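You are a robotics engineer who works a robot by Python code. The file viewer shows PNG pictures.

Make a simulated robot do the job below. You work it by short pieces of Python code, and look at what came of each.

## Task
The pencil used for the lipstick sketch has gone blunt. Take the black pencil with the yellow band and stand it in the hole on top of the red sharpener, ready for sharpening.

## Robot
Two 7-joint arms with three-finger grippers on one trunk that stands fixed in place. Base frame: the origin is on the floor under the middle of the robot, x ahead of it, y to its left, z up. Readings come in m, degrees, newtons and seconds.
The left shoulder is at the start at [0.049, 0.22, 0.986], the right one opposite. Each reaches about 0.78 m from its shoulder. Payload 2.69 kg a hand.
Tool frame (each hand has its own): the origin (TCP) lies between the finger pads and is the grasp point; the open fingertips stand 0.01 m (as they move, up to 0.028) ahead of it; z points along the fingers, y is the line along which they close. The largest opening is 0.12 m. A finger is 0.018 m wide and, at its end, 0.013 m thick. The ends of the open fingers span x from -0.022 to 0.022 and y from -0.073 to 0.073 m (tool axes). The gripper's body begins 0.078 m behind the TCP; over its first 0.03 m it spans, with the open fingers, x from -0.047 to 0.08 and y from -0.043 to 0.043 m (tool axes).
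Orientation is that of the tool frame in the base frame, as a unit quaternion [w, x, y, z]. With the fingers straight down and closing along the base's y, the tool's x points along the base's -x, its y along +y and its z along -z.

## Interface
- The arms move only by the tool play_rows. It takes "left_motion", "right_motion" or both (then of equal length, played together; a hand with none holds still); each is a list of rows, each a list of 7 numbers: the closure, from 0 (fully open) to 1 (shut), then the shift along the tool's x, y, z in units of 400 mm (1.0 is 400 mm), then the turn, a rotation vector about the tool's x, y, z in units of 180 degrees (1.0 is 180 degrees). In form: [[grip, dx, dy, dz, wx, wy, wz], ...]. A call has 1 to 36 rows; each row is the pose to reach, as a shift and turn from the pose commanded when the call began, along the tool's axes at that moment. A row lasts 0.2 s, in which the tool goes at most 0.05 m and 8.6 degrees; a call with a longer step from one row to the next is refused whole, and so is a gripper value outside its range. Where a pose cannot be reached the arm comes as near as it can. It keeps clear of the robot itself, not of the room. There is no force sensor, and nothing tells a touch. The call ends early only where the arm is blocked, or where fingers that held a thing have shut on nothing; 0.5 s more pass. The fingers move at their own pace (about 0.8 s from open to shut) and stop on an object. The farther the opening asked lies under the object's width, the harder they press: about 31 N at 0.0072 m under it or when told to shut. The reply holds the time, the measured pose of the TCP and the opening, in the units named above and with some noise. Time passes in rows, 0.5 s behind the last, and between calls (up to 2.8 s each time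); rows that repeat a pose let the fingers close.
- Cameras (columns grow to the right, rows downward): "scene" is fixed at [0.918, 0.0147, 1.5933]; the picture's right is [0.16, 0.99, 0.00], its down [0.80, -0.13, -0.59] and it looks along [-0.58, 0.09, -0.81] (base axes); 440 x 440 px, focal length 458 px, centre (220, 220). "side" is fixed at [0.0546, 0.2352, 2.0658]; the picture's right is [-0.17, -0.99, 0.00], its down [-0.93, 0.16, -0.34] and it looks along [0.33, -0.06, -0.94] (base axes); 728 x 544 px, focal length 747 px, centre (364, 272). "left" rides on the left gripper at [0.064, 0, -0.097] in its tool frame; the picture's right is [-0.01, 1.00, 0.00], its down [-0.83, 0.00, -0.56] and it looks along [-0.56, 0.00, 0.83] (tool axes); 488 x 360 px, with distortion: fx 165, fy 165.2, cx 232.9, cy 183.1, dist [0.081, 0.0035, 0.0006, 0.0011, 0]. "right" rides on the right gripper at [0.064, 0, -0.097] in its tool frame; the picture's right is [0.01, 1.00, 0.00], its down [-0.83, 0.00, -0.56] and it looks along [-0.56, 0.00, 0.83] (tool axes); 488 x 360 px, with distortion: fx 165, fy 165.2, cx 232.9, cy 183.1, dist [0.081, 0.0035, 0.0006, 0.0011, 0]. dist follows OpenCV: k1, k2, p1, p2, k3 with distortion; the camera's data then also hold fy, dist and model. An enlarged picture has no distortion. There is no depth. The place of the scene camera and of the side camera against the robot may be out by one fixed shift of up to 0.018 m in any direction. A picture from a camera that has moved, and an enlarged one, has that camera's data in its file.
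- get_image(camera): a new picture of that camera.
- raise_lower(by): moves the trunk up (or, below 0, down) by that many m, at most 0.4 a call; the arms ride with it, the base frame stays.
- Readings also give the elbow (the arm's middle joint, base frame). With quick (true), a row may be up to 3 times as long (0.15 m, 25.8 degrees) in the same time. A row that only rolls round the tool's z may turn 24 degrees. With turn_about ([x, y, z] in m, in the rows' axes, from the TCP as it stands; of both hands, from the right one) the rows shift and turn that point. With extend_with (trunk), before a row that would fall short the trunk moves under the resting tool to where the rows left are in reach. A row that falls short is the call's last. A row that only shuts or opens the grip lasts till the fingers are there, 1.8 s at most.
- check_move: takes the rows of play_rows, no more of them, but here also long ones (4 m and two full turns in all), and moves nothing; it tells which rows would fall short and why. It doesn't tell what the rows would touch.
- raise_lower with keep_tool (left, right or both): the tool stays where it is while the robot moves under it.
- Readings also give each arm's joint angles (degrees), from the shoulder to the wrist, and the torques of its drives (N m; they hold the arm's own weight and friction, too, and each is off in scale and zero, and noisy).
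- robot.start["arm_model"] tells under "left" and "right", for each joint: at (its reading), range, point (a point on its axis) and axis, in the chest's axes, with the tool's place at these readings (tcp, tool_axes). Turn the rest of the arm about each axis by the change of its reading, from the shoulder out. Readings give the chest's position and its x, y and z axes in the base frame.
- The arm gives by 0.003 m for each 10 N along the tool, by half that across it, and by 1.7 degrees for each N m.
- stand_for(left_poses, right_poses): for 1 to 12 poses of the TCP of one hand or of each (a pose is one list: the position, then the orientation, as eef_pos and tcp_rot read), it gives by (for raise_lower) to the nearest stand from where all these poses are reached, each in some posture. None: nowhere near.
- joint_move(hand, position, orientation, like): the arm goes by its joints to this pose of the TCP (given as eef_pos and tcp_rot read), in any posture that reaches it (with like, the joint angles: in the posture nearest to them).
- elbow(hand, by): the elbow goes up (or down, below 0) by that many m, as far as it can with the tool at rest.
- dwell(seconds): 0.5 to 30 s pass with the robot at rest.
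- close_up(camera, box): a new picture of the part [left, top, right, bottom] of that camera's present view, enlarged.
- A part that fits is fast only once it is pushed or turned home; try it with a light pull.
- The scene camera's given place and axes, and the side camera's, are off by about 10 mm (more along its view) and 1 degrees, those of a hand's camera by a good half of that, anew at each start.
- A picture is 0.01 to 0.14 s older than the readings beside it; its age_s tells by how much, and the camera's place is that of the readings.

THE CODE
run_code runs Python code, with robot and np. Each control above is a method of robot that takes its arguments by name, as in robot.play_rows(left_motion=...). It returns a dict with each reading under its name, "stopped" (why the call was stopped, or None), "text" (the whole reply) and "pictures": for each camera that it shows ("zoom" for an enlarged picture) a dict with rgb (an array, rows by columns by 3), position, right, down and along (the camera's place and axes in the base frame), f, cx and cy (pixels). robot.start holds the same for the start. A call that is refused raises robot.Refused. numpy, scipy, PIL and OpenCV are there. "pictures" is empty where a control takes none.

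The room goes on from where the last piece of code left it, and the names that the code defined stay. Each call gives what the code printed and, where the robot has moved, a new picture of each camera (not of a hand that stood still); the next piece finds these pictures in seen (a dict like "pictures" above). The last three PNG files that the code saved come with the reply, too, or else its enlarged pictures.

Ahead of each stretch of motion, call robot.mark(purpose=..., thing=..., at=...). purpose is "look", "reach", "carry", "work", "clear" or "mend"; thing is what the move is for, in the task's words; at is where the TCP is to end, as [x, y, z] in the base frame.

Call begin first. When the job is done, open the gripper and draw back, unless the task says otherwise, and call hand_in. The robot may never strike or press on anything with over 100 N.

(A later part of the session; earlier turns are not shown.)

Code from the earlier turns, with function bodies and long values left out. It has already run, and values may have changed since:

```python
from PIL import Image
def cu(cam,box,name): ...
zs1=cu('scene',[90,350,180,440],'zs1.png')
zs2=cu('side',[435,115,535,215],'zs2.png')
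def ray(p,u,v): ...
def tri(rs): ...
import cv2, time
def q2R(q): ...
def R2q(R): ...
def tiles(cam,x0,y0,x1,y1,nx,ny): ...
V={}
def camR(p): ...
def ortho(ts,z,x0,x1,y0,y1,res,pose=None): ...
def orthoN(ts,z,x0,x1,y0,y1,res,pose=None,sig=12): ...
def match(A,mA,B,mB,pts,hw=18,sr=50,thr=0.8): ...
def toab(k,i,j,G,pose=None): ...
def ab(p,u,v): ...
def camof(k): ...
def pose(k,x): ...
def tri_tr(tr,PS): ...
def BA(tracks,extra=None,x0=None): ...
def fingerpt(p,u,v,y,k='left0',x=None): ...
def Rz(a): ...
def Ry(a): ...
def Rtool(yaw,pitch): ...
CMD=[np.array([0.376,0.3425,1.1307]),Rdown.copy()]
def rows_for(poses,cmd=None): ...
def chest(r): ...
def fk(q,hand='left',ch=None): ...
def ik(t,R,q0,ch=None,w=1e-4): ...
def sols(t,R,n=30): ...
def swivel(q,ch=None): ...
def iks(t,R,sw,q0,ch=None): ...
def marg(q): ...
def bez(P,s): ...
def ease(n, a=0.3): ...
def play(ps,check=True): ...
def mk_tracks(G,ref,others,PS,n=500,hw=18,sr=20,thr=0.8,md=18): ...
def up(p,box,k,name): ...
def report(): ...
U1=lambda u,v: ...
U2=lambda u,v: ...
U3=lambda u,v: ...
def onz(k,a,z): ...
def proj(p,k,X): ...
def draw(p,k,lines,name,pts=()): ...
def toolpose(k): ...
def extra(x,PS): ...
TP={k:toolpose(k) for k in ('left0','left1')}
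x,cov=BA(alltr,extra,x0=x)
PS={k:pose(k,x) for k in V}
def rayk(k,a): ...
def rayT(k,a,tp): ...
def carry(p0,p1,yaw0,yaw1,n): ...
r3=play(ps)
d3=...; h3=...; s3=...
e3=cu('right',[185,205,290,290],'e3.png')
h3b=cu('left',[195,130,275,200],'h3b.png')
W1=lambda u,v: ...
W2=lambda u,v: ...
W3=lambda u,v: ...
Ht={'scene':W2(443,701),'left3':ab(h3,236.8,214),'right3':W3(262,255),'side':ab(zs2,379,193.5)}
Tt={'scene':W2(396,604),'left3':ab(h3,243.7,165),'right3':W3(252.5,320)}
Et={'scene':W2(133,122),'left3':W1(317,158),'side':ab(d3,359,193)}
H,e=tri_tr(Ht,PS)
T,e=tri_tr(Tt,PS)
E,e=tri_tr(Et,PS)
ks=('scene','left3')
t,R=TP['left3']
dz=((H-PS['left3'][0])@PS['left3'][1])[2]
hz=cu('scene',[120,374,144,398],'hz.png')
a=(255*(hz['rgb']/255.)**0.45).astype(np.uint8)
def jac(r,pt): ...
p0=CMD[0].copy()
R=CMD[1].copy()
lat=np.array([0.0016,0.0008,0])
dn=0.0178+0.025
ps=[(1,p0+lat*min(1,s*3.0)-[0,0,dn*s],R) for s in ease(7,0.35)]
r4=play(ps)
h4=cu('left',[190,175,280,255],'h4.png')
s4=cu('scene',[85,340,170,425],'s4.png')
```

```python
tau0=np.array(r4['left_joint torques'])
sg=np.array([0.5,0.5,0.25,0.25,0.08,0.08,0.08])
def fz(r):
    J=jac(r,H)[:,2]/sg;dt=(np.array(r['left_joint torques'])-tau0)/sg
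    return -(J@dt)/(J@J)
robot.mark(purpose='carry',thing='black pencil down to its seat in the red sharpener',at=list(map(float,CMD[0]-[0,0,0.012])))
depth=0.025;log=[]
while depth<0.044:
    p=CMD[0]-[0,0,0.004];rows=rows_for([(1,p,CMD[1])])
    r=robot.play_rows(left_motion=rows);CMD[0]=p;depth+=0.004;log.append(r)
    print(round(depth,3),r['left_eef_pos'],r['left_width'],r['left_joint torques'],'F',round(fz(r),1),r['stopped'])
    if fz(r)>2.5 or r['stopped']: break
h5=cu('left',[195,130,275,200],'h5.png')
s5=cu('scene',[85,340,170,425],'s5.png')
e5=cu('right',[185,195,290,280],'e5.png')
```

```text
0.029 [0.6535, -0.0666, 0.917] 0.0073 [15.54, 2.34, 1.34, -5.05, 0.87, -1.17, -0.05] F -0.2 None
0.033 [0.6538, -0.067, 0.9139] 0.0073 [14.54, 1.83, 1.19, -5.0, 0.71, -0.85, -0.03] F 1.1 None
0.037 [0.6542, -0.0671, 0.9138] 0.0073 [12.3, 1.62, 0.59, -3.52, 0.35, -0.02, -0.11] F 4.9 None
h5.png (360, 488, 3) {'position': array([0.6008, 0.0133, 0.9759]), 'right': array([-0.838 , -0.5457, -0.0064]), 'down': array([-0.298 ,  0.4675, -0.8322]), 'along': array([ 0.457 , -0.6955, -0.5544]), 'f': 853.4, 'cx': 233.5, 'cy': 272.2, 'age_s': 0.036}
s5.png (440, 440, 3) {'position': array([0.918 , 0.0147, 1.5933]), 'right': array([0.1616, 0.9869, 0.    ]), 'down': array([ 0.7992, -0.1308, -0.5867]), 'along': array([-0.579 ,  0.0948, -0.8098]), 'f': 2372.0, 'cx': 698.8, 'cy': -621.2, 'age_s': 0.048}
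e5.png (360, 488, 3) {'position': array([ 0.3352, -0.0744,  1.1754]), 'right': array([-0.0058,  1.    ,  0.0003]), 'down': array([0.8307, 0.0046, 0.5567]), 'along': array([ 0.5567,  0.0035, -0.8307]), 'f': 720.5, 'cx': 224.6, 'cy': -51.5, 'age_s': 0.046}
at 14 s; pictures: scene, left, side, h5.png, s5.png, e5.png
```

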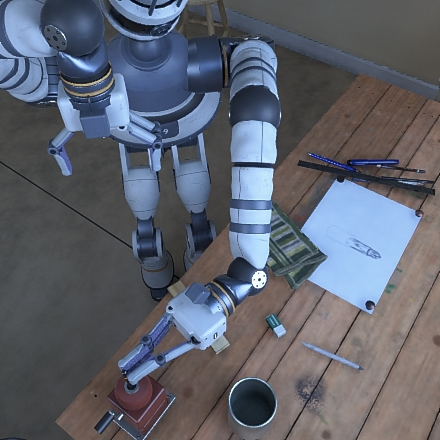

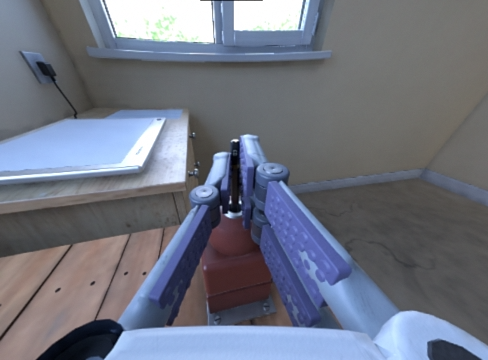

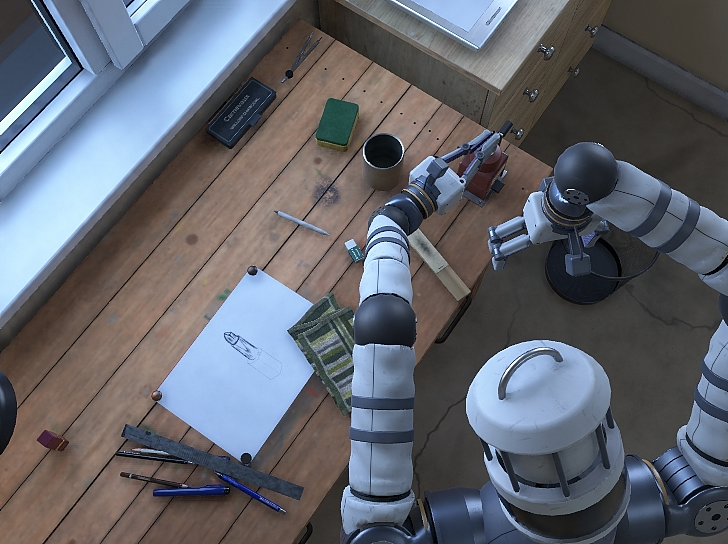

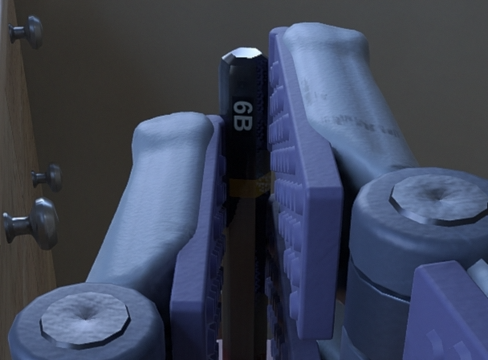

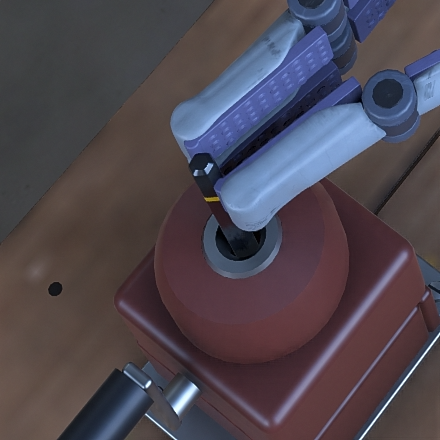

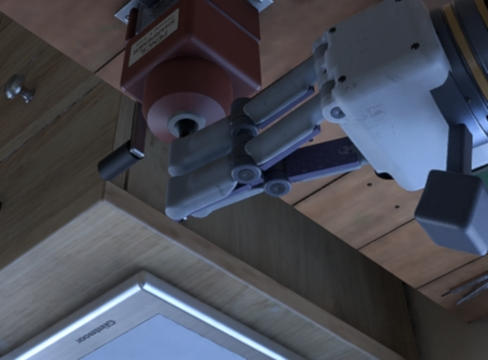

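```python
d5=cu('side',[440,85,560,175],'d5.png')
h5b=cu('left',[190,175,280,255],'h5b.png')
def shift(a,b,u,v,hw=14,sr=110):
    A=a['rgb'].astype(np.float32).mean(-1);B=b['rgb'].astype(np.float32).mean(-1)
    T=A[v-hw:v+hw+1,u-hw:u+hw+1];i0=max(0,v-hw-sr);j0=max(0,u-hw-sr)
    c=cv2.matchTemplate(B[i0:v+hw+sr+1,j0:u+hw+sr+1],T,cv2.TM_CCOEFF_NORMED);i,j=np.unravel_index(c.argmax(),c.shape)
    di=0.5*(c[i-1,j]-c[i+1,j])/(c[i-1,j]-2*c[i,j]+c[i+1,j]);dj=0.5*(c[i,j-1]-c[i,j+1])/(c[i,j-1]-2*c[i,j]+c[i,j+1])
    return np.array([j0+j+dj+hw-u,i0+i+di+hw-v]),round(float(c.max()),2)
for s in (s4,s5):
    sh=shift(s3,s,165,95);print('pencil top',sh,'knuckle',shift(s3,s,365,26,hw=22))
print('pred 4',proj(s3,'scene',E+lat-[0,0,0.0428])-proj(s3,'scene',E),'pred 5',proj(s3,'scene',E+lat-[0,0,0.0548])-proj(s3,'scene',E))
print('slip in hand px',shift(h3b,h5,243,115,sr=20),shift(h3b,h5,243,56,sr=20),shift(h3b,h5,295,35,sr=20))
sh=shift(s3,s5,165,95)[0];sd_=shift(d3,d5,359,196);print(sd_)
E3=tri_tr({'scene':W2(133,122),'side':ab(d3,359,193)},PS)[0]
E5,e=tri_tr({'scene':W2(133+4*sh[0],122+4*sh[1]),'side':ab(d3,359+sd_[0][0],193+sd_[0][1])},PS);print(E5,E5-E3,e)
for r in [r3,r4]+log: print(fk(r['left_joint angles'],ch=chest(r))[0],r['left_tcp_rot'],r['left_joint angles'],r['chest position'])
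```

```text
d5.png (544, 728, 3) {'position': array([0.0546, 0.2352, 2.0658]), 'right': array([-0.1692, -0.9856,  0.    ]), 'down': array([-0.9286,  0.1594, -0.3351]), 'along': array([ 0.3302, -0.0567, -0.9422]), 'f': 4517.1, 'cx': -458.0, 'cy': 1130.3, 'age_s': 0.023}
h5b.png (360, 488, 3) {'position': array([0.6008, 0.0133, 0.9759]), 'right': array([-0.838 , -0.5457, -0.0064]), 'down': array([-0.298 ,  0.4675, -0.8322]), 'along': array([ 0.457 , -0.6955, -0.5544]), 'f': 752.8, 'cx': 234.7, 'cy': 36.8, 'age_s': 0.036}
pencil top (array([31.0934, 63.5538]), 0.9) knuckle (array([20.6371, 64.3038]), 0.92)
pencil top (array([37.243 , 71.1126]), 0.91) knuckle (array([24.2323, 72.9946]), 0.9)
pred 4 [32.3662 61.6288] pred 5 [39.9546 76.2945]
slip in hand px (array([-0.0469, -0.0256]), 1.0) (array([-0.0455, -0.0154]), 1.0) (array([ 0.0475, -0.0538]), 1.0)
(array([-33.0621,  91.4112]), 0.95)
[ 0.6661 -0.0895  0.9337] [ 0.0015  0.0008 -0.0506] [-0.5913  0.1237  0.1965  0.844  -0.0212  0.4642]
[ 0.6526 -0.069   0.9647] [0.337, 0.622, -0.337, 0.622] [145.7, -11.3, 4.9, 68.4, 122.9, -56.7, 42.3] [0.0301, -0.0008, 0.9955]
[ 0.6545 -0.0686  0.9227] [0.336, 0.622, -0.338, 0.622] [139.5, -10.7, 5.4, 65.9, 123.4, -57.8, 38.0] [0.0301, -0.0007, 0.9955]
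[ 0.6535 -0.068   0.9179] [0.335, 0.622, -0.338, 0.622] [139.1, -10.6, 5.5, 66.2, 123.6, -58.0, 37.2] [0.0301, -0.0007, 0.9955]
[ 0.6535 -0.0681  0.9143] [0.336, 0.621, -0.338, 0.622] [138.4, -10.5, 5.6, 65.8, 123.6, -58.2, 36.9] [0.03, -0.0007, 0.9955]
[ 0.6538 -0.0675  0.9133] [0.336, 0.62, -0.338, 0.623] [138.0, -10.5, 5.6, 65.3, 123.5, -58.2, 37.1] [0.0296, 0.0003, 0.9952]
at 14 s; pictures: d5.png, h5b.png
```

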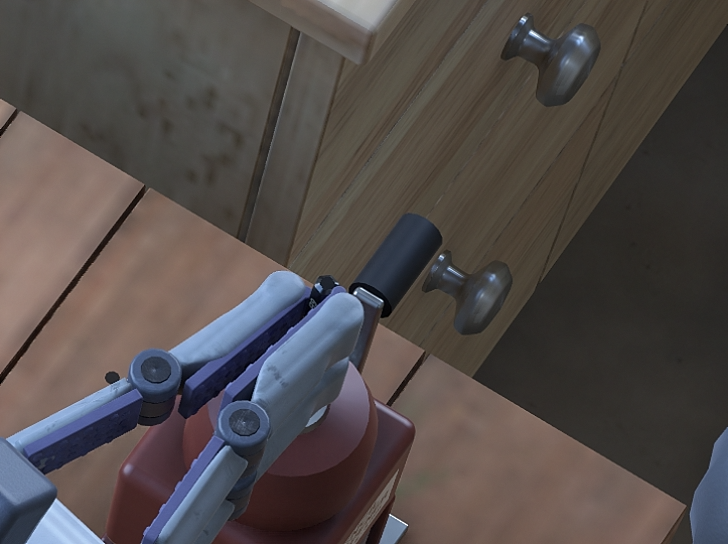

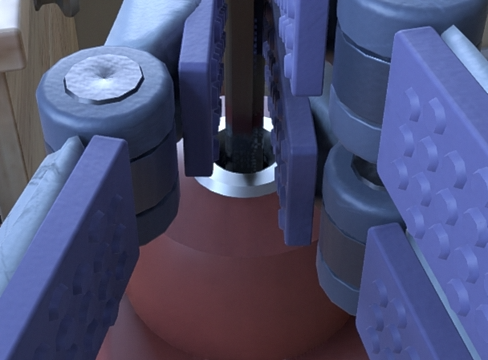

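```python
for a,b in [((219,78),(394,362)),((362,188),(232,259)),((232,352),(336,129)),((90,236),(489,222))]:
    X,e=tri_tr({'scene':ab(zs1,*a),'side':ab(zs2,*b)},PS);print(X,X-H,np.abs(e).max())
k1=cu('left',[185,200,300,335],'k1.png')
k2=cu('right',[205,180,250,235],'k2.png')
Image.fromarray((255*(k2['rgb']/255.)**0.6).astype(np.uint8)).rotate(180).resize((976,720),Image.BICUBIC).save('k2.png')
```

```text
[ 0.623  -0.088   0.8318] [-0.0441  0.0005 -0.0376] 1.8239524709550419
[ 0.6683 -0.0431  0.835 ] [ 0.0012  0.0453 -0.0344] 0.5650416366464696
[ 0.7113 -0.0882  0.8336] [ 0.0442  0.0002 -0.0358] 1.2489518878958585
[ 0.6682 -0.1316  0.8326] [ 0.0011 -0.0431 -0.0368] 1.0021495838766916
k1.png (360, 488, 3) {'position': array([0.6008, 0.0133, 0.9759]), 'right': array([-0.838 , -0.5457, -0.0064]), 'down': array([-0.298 ,  0.4675, -0.8322]), 'along': array([ 0.457 , -0.6955, -0.5544]), 'f': 471.2, 'cx': 217.4, 'cy': -47.6, 'age_s': 0.036}
k2.png (360, 488, 3) {'position': array([ 0.3352, -0.0744,  1.1754]), 'right': array([-0.0058,  1.    ,  0.0003]), 'down': array([0.8307, 0.0046, 0.5567]), 'along': array([ 0.5567,  0.0035, -0.8307]), 'f': 1089.7, 'cx': 279.3, 'cy': 20.2, 'age_s': 0.046}
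at 14 s; pictures: k1.png, k2.png
```

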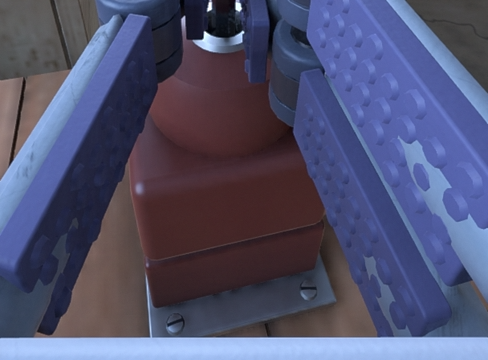

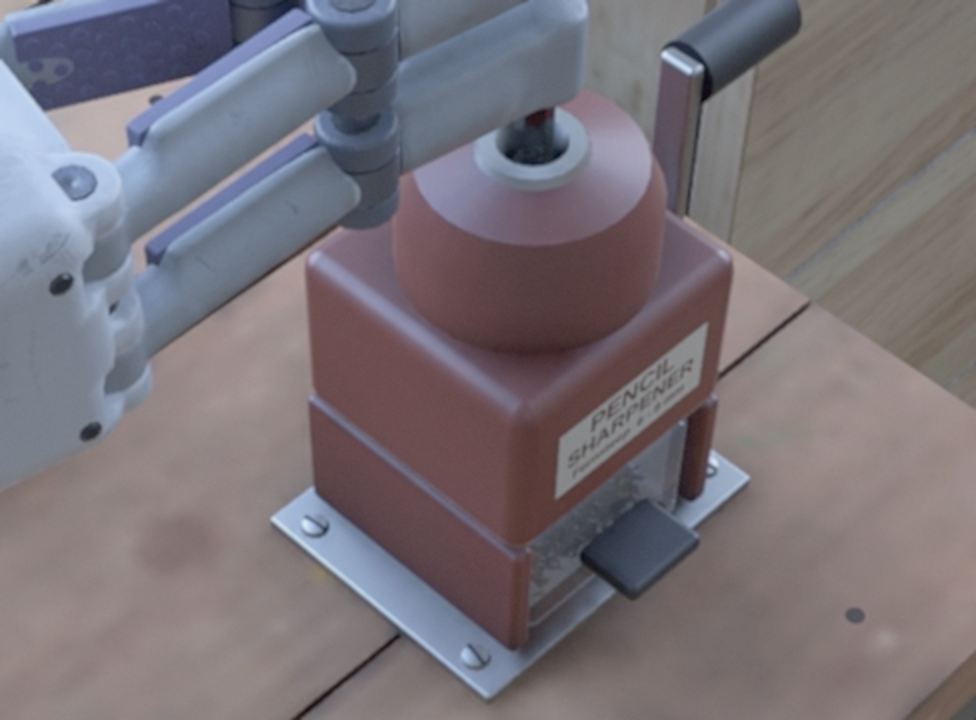

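```python
p0=CMD[0]+[0,0,0.003];R=CMD[1].copy()
p1=p0-0.11*R[:,2]+[0,0,0.04]
ps=[(1,p0,R),(0.65,p0,R)]+[(0.65*max(0,1-1.4*s),bez([p0,p0-0.055*R[:,2],p1],s),R) for s in ease(7,0.35)]
robot.mark(purpose='clear',thing='black pencil standing in the red sharpener',at=list(map(float,p1)))
r6=play(ps)
if r6:
    h6=cu('left',[170,120,300,270],'h6.png')
    s6=cu('scene',[90,350,180,440],'s6.png')
    d6=cu('side',[435,115,535,215],'d6.png')
```

```text
time_s: 16.6
left_eef_pos: [0.5936, 0.0245, 0.953]
left_tcp_rot: [0.338, 0.62, -0.339, 0.621]
left_width: 0.1197
left_joint angles: [154.7, -1.8, 0.2, 93.0, 119.3, -70.9, 32.0]
left_joint torques: [13.39, 1.19, 0.83, -4.5, 0.7, -1.21, 0.11]
left_elbow: [0.2903, 0.2131, 1.1485]
right_eef_pos: [0.3991, -0.0732, 1.078]
right_tcp_rot: [0.001, 0.0, 1.0, -0.001]
right_width: 0.12
right_joint angles: [163.8, 15.3, 77.3, 70.0, 134.2, 107.2, -123.9]
right_joint torques: [11.89, 1.94, 2.56, -4.95, -0.12, 0.13, 0.13]
right_elbow: [0.2425, -0.2705, 1.1997]
left joints allow a turn about the tool's z of: [130.0, -150.0]
trunk travel left (down, up): [-0.356, 0.082]
chest position: [0.0301, 0.0002, 0.995]
chest axes: [[0.9074, 0.0, -0.4202], [0.0, 1.0, 0.0], [0.4202, 0.0, 0.9074]]
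cmd [0.5932 0.0241 0.9536] [ 0.3374  0.6214 -0.3374  0.6214]
h6.png (360, 488, 3) {'position': array([0.5404, 0.1034, 1.0183]), 'right': array([-0.8392, -0.5438, -0.0051]), 'down': array([-0.2983,  0.4683, -0.8317]), 'along': array([ 0.4547, -0.6965, -0.5552]), 'f': 403.0, 'cx': 239.2, 'cy': 152.2, 'age_s': 0.052}
s6.png (440, 440, 3) {'position': array([0.918 , 0.0147, 1.5933]), 'right': array([0.1616, 0.9869, 0.    ]), 'down': array([ 0.7992, -0.1308, -0.5867]), 'along': array([-0.579 ,  0.0948, -0.8098]), 'f': 2240.2, 'cx': 635.6, 'cy': -635.6, 'age_s': 0.031}
d6.png (544, 728, 3) {'position': array([0.0546, 0.2352, 2.0658]), 'right': array([-0.1692, -0.9856,  0.    ]), 'down': array([-0.9286,  0.1594, -0.3351]), 'along': array([ 0.3302, -0.0567, -0.9422]), 'f': 4065.4, 'cx': -294.2, 'cy': 854.1, 'age_s': 0.039}
at 17 s; pictures: scene, left, side, h6.png, s6.png, d6.png
```

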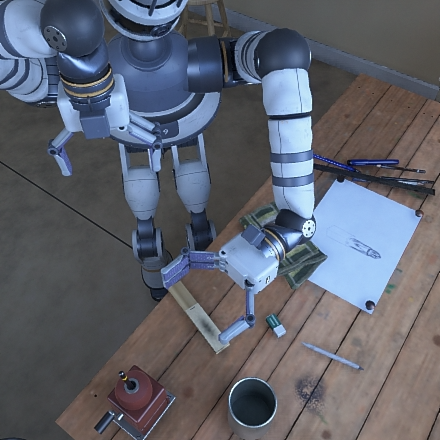

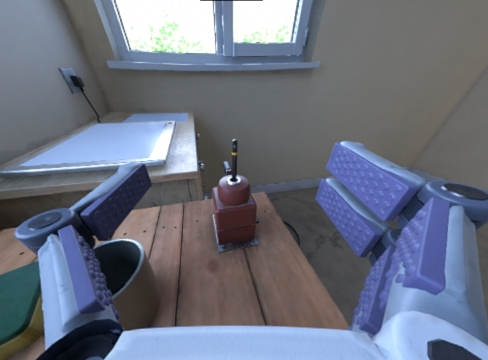

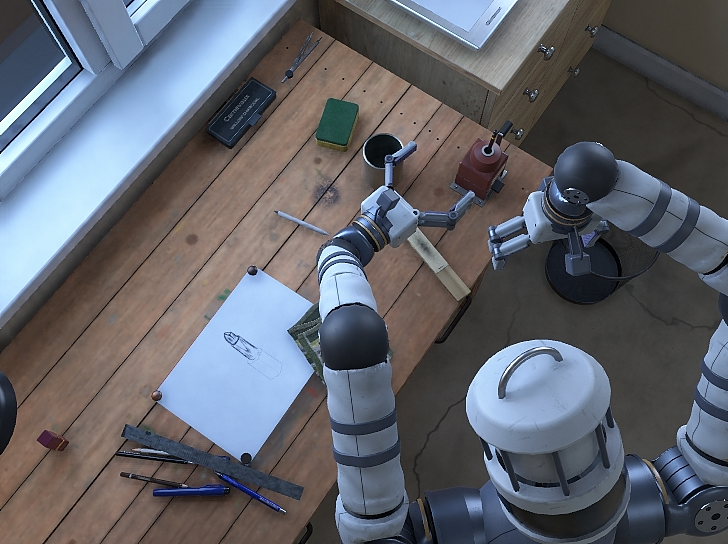

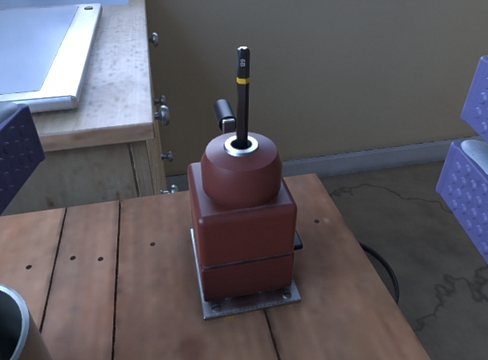

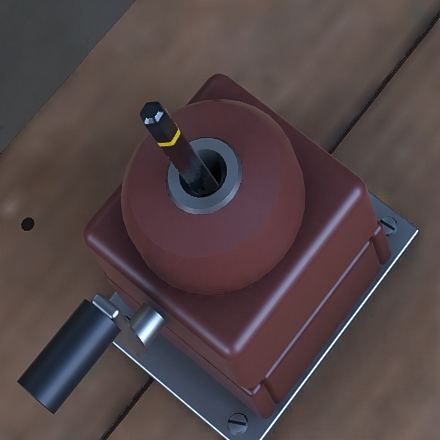

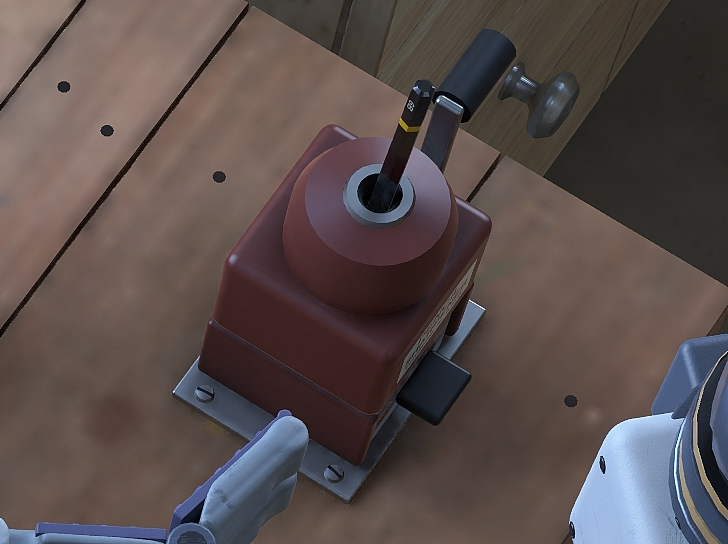

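```python
V['left6']=[h6];PS['left6']=pose('left6',x)
E6,e=tri_tr({'scene':ab(s6,151.5,110),'side':ab(d6,424,86),'left6':ab(h6,243.5,48)},PS)
print(E6,E6-H,'depth',0.0962-np.linalg.norm(E6-H),'lean',np.degrees(np.arctan2(np.linalg.norm((E6-H)[:2]),0.096)))
```

```text
[ 0.6676 -0.0934  0.9346] [ 0.0005 -0.0049  0.0653] depth 0.030754081920633933 lean 2.9341319422230625
at 17 s; pictures: none, as the robot has not moved
```

Request:
hand_in()

```text
Handed in.
```

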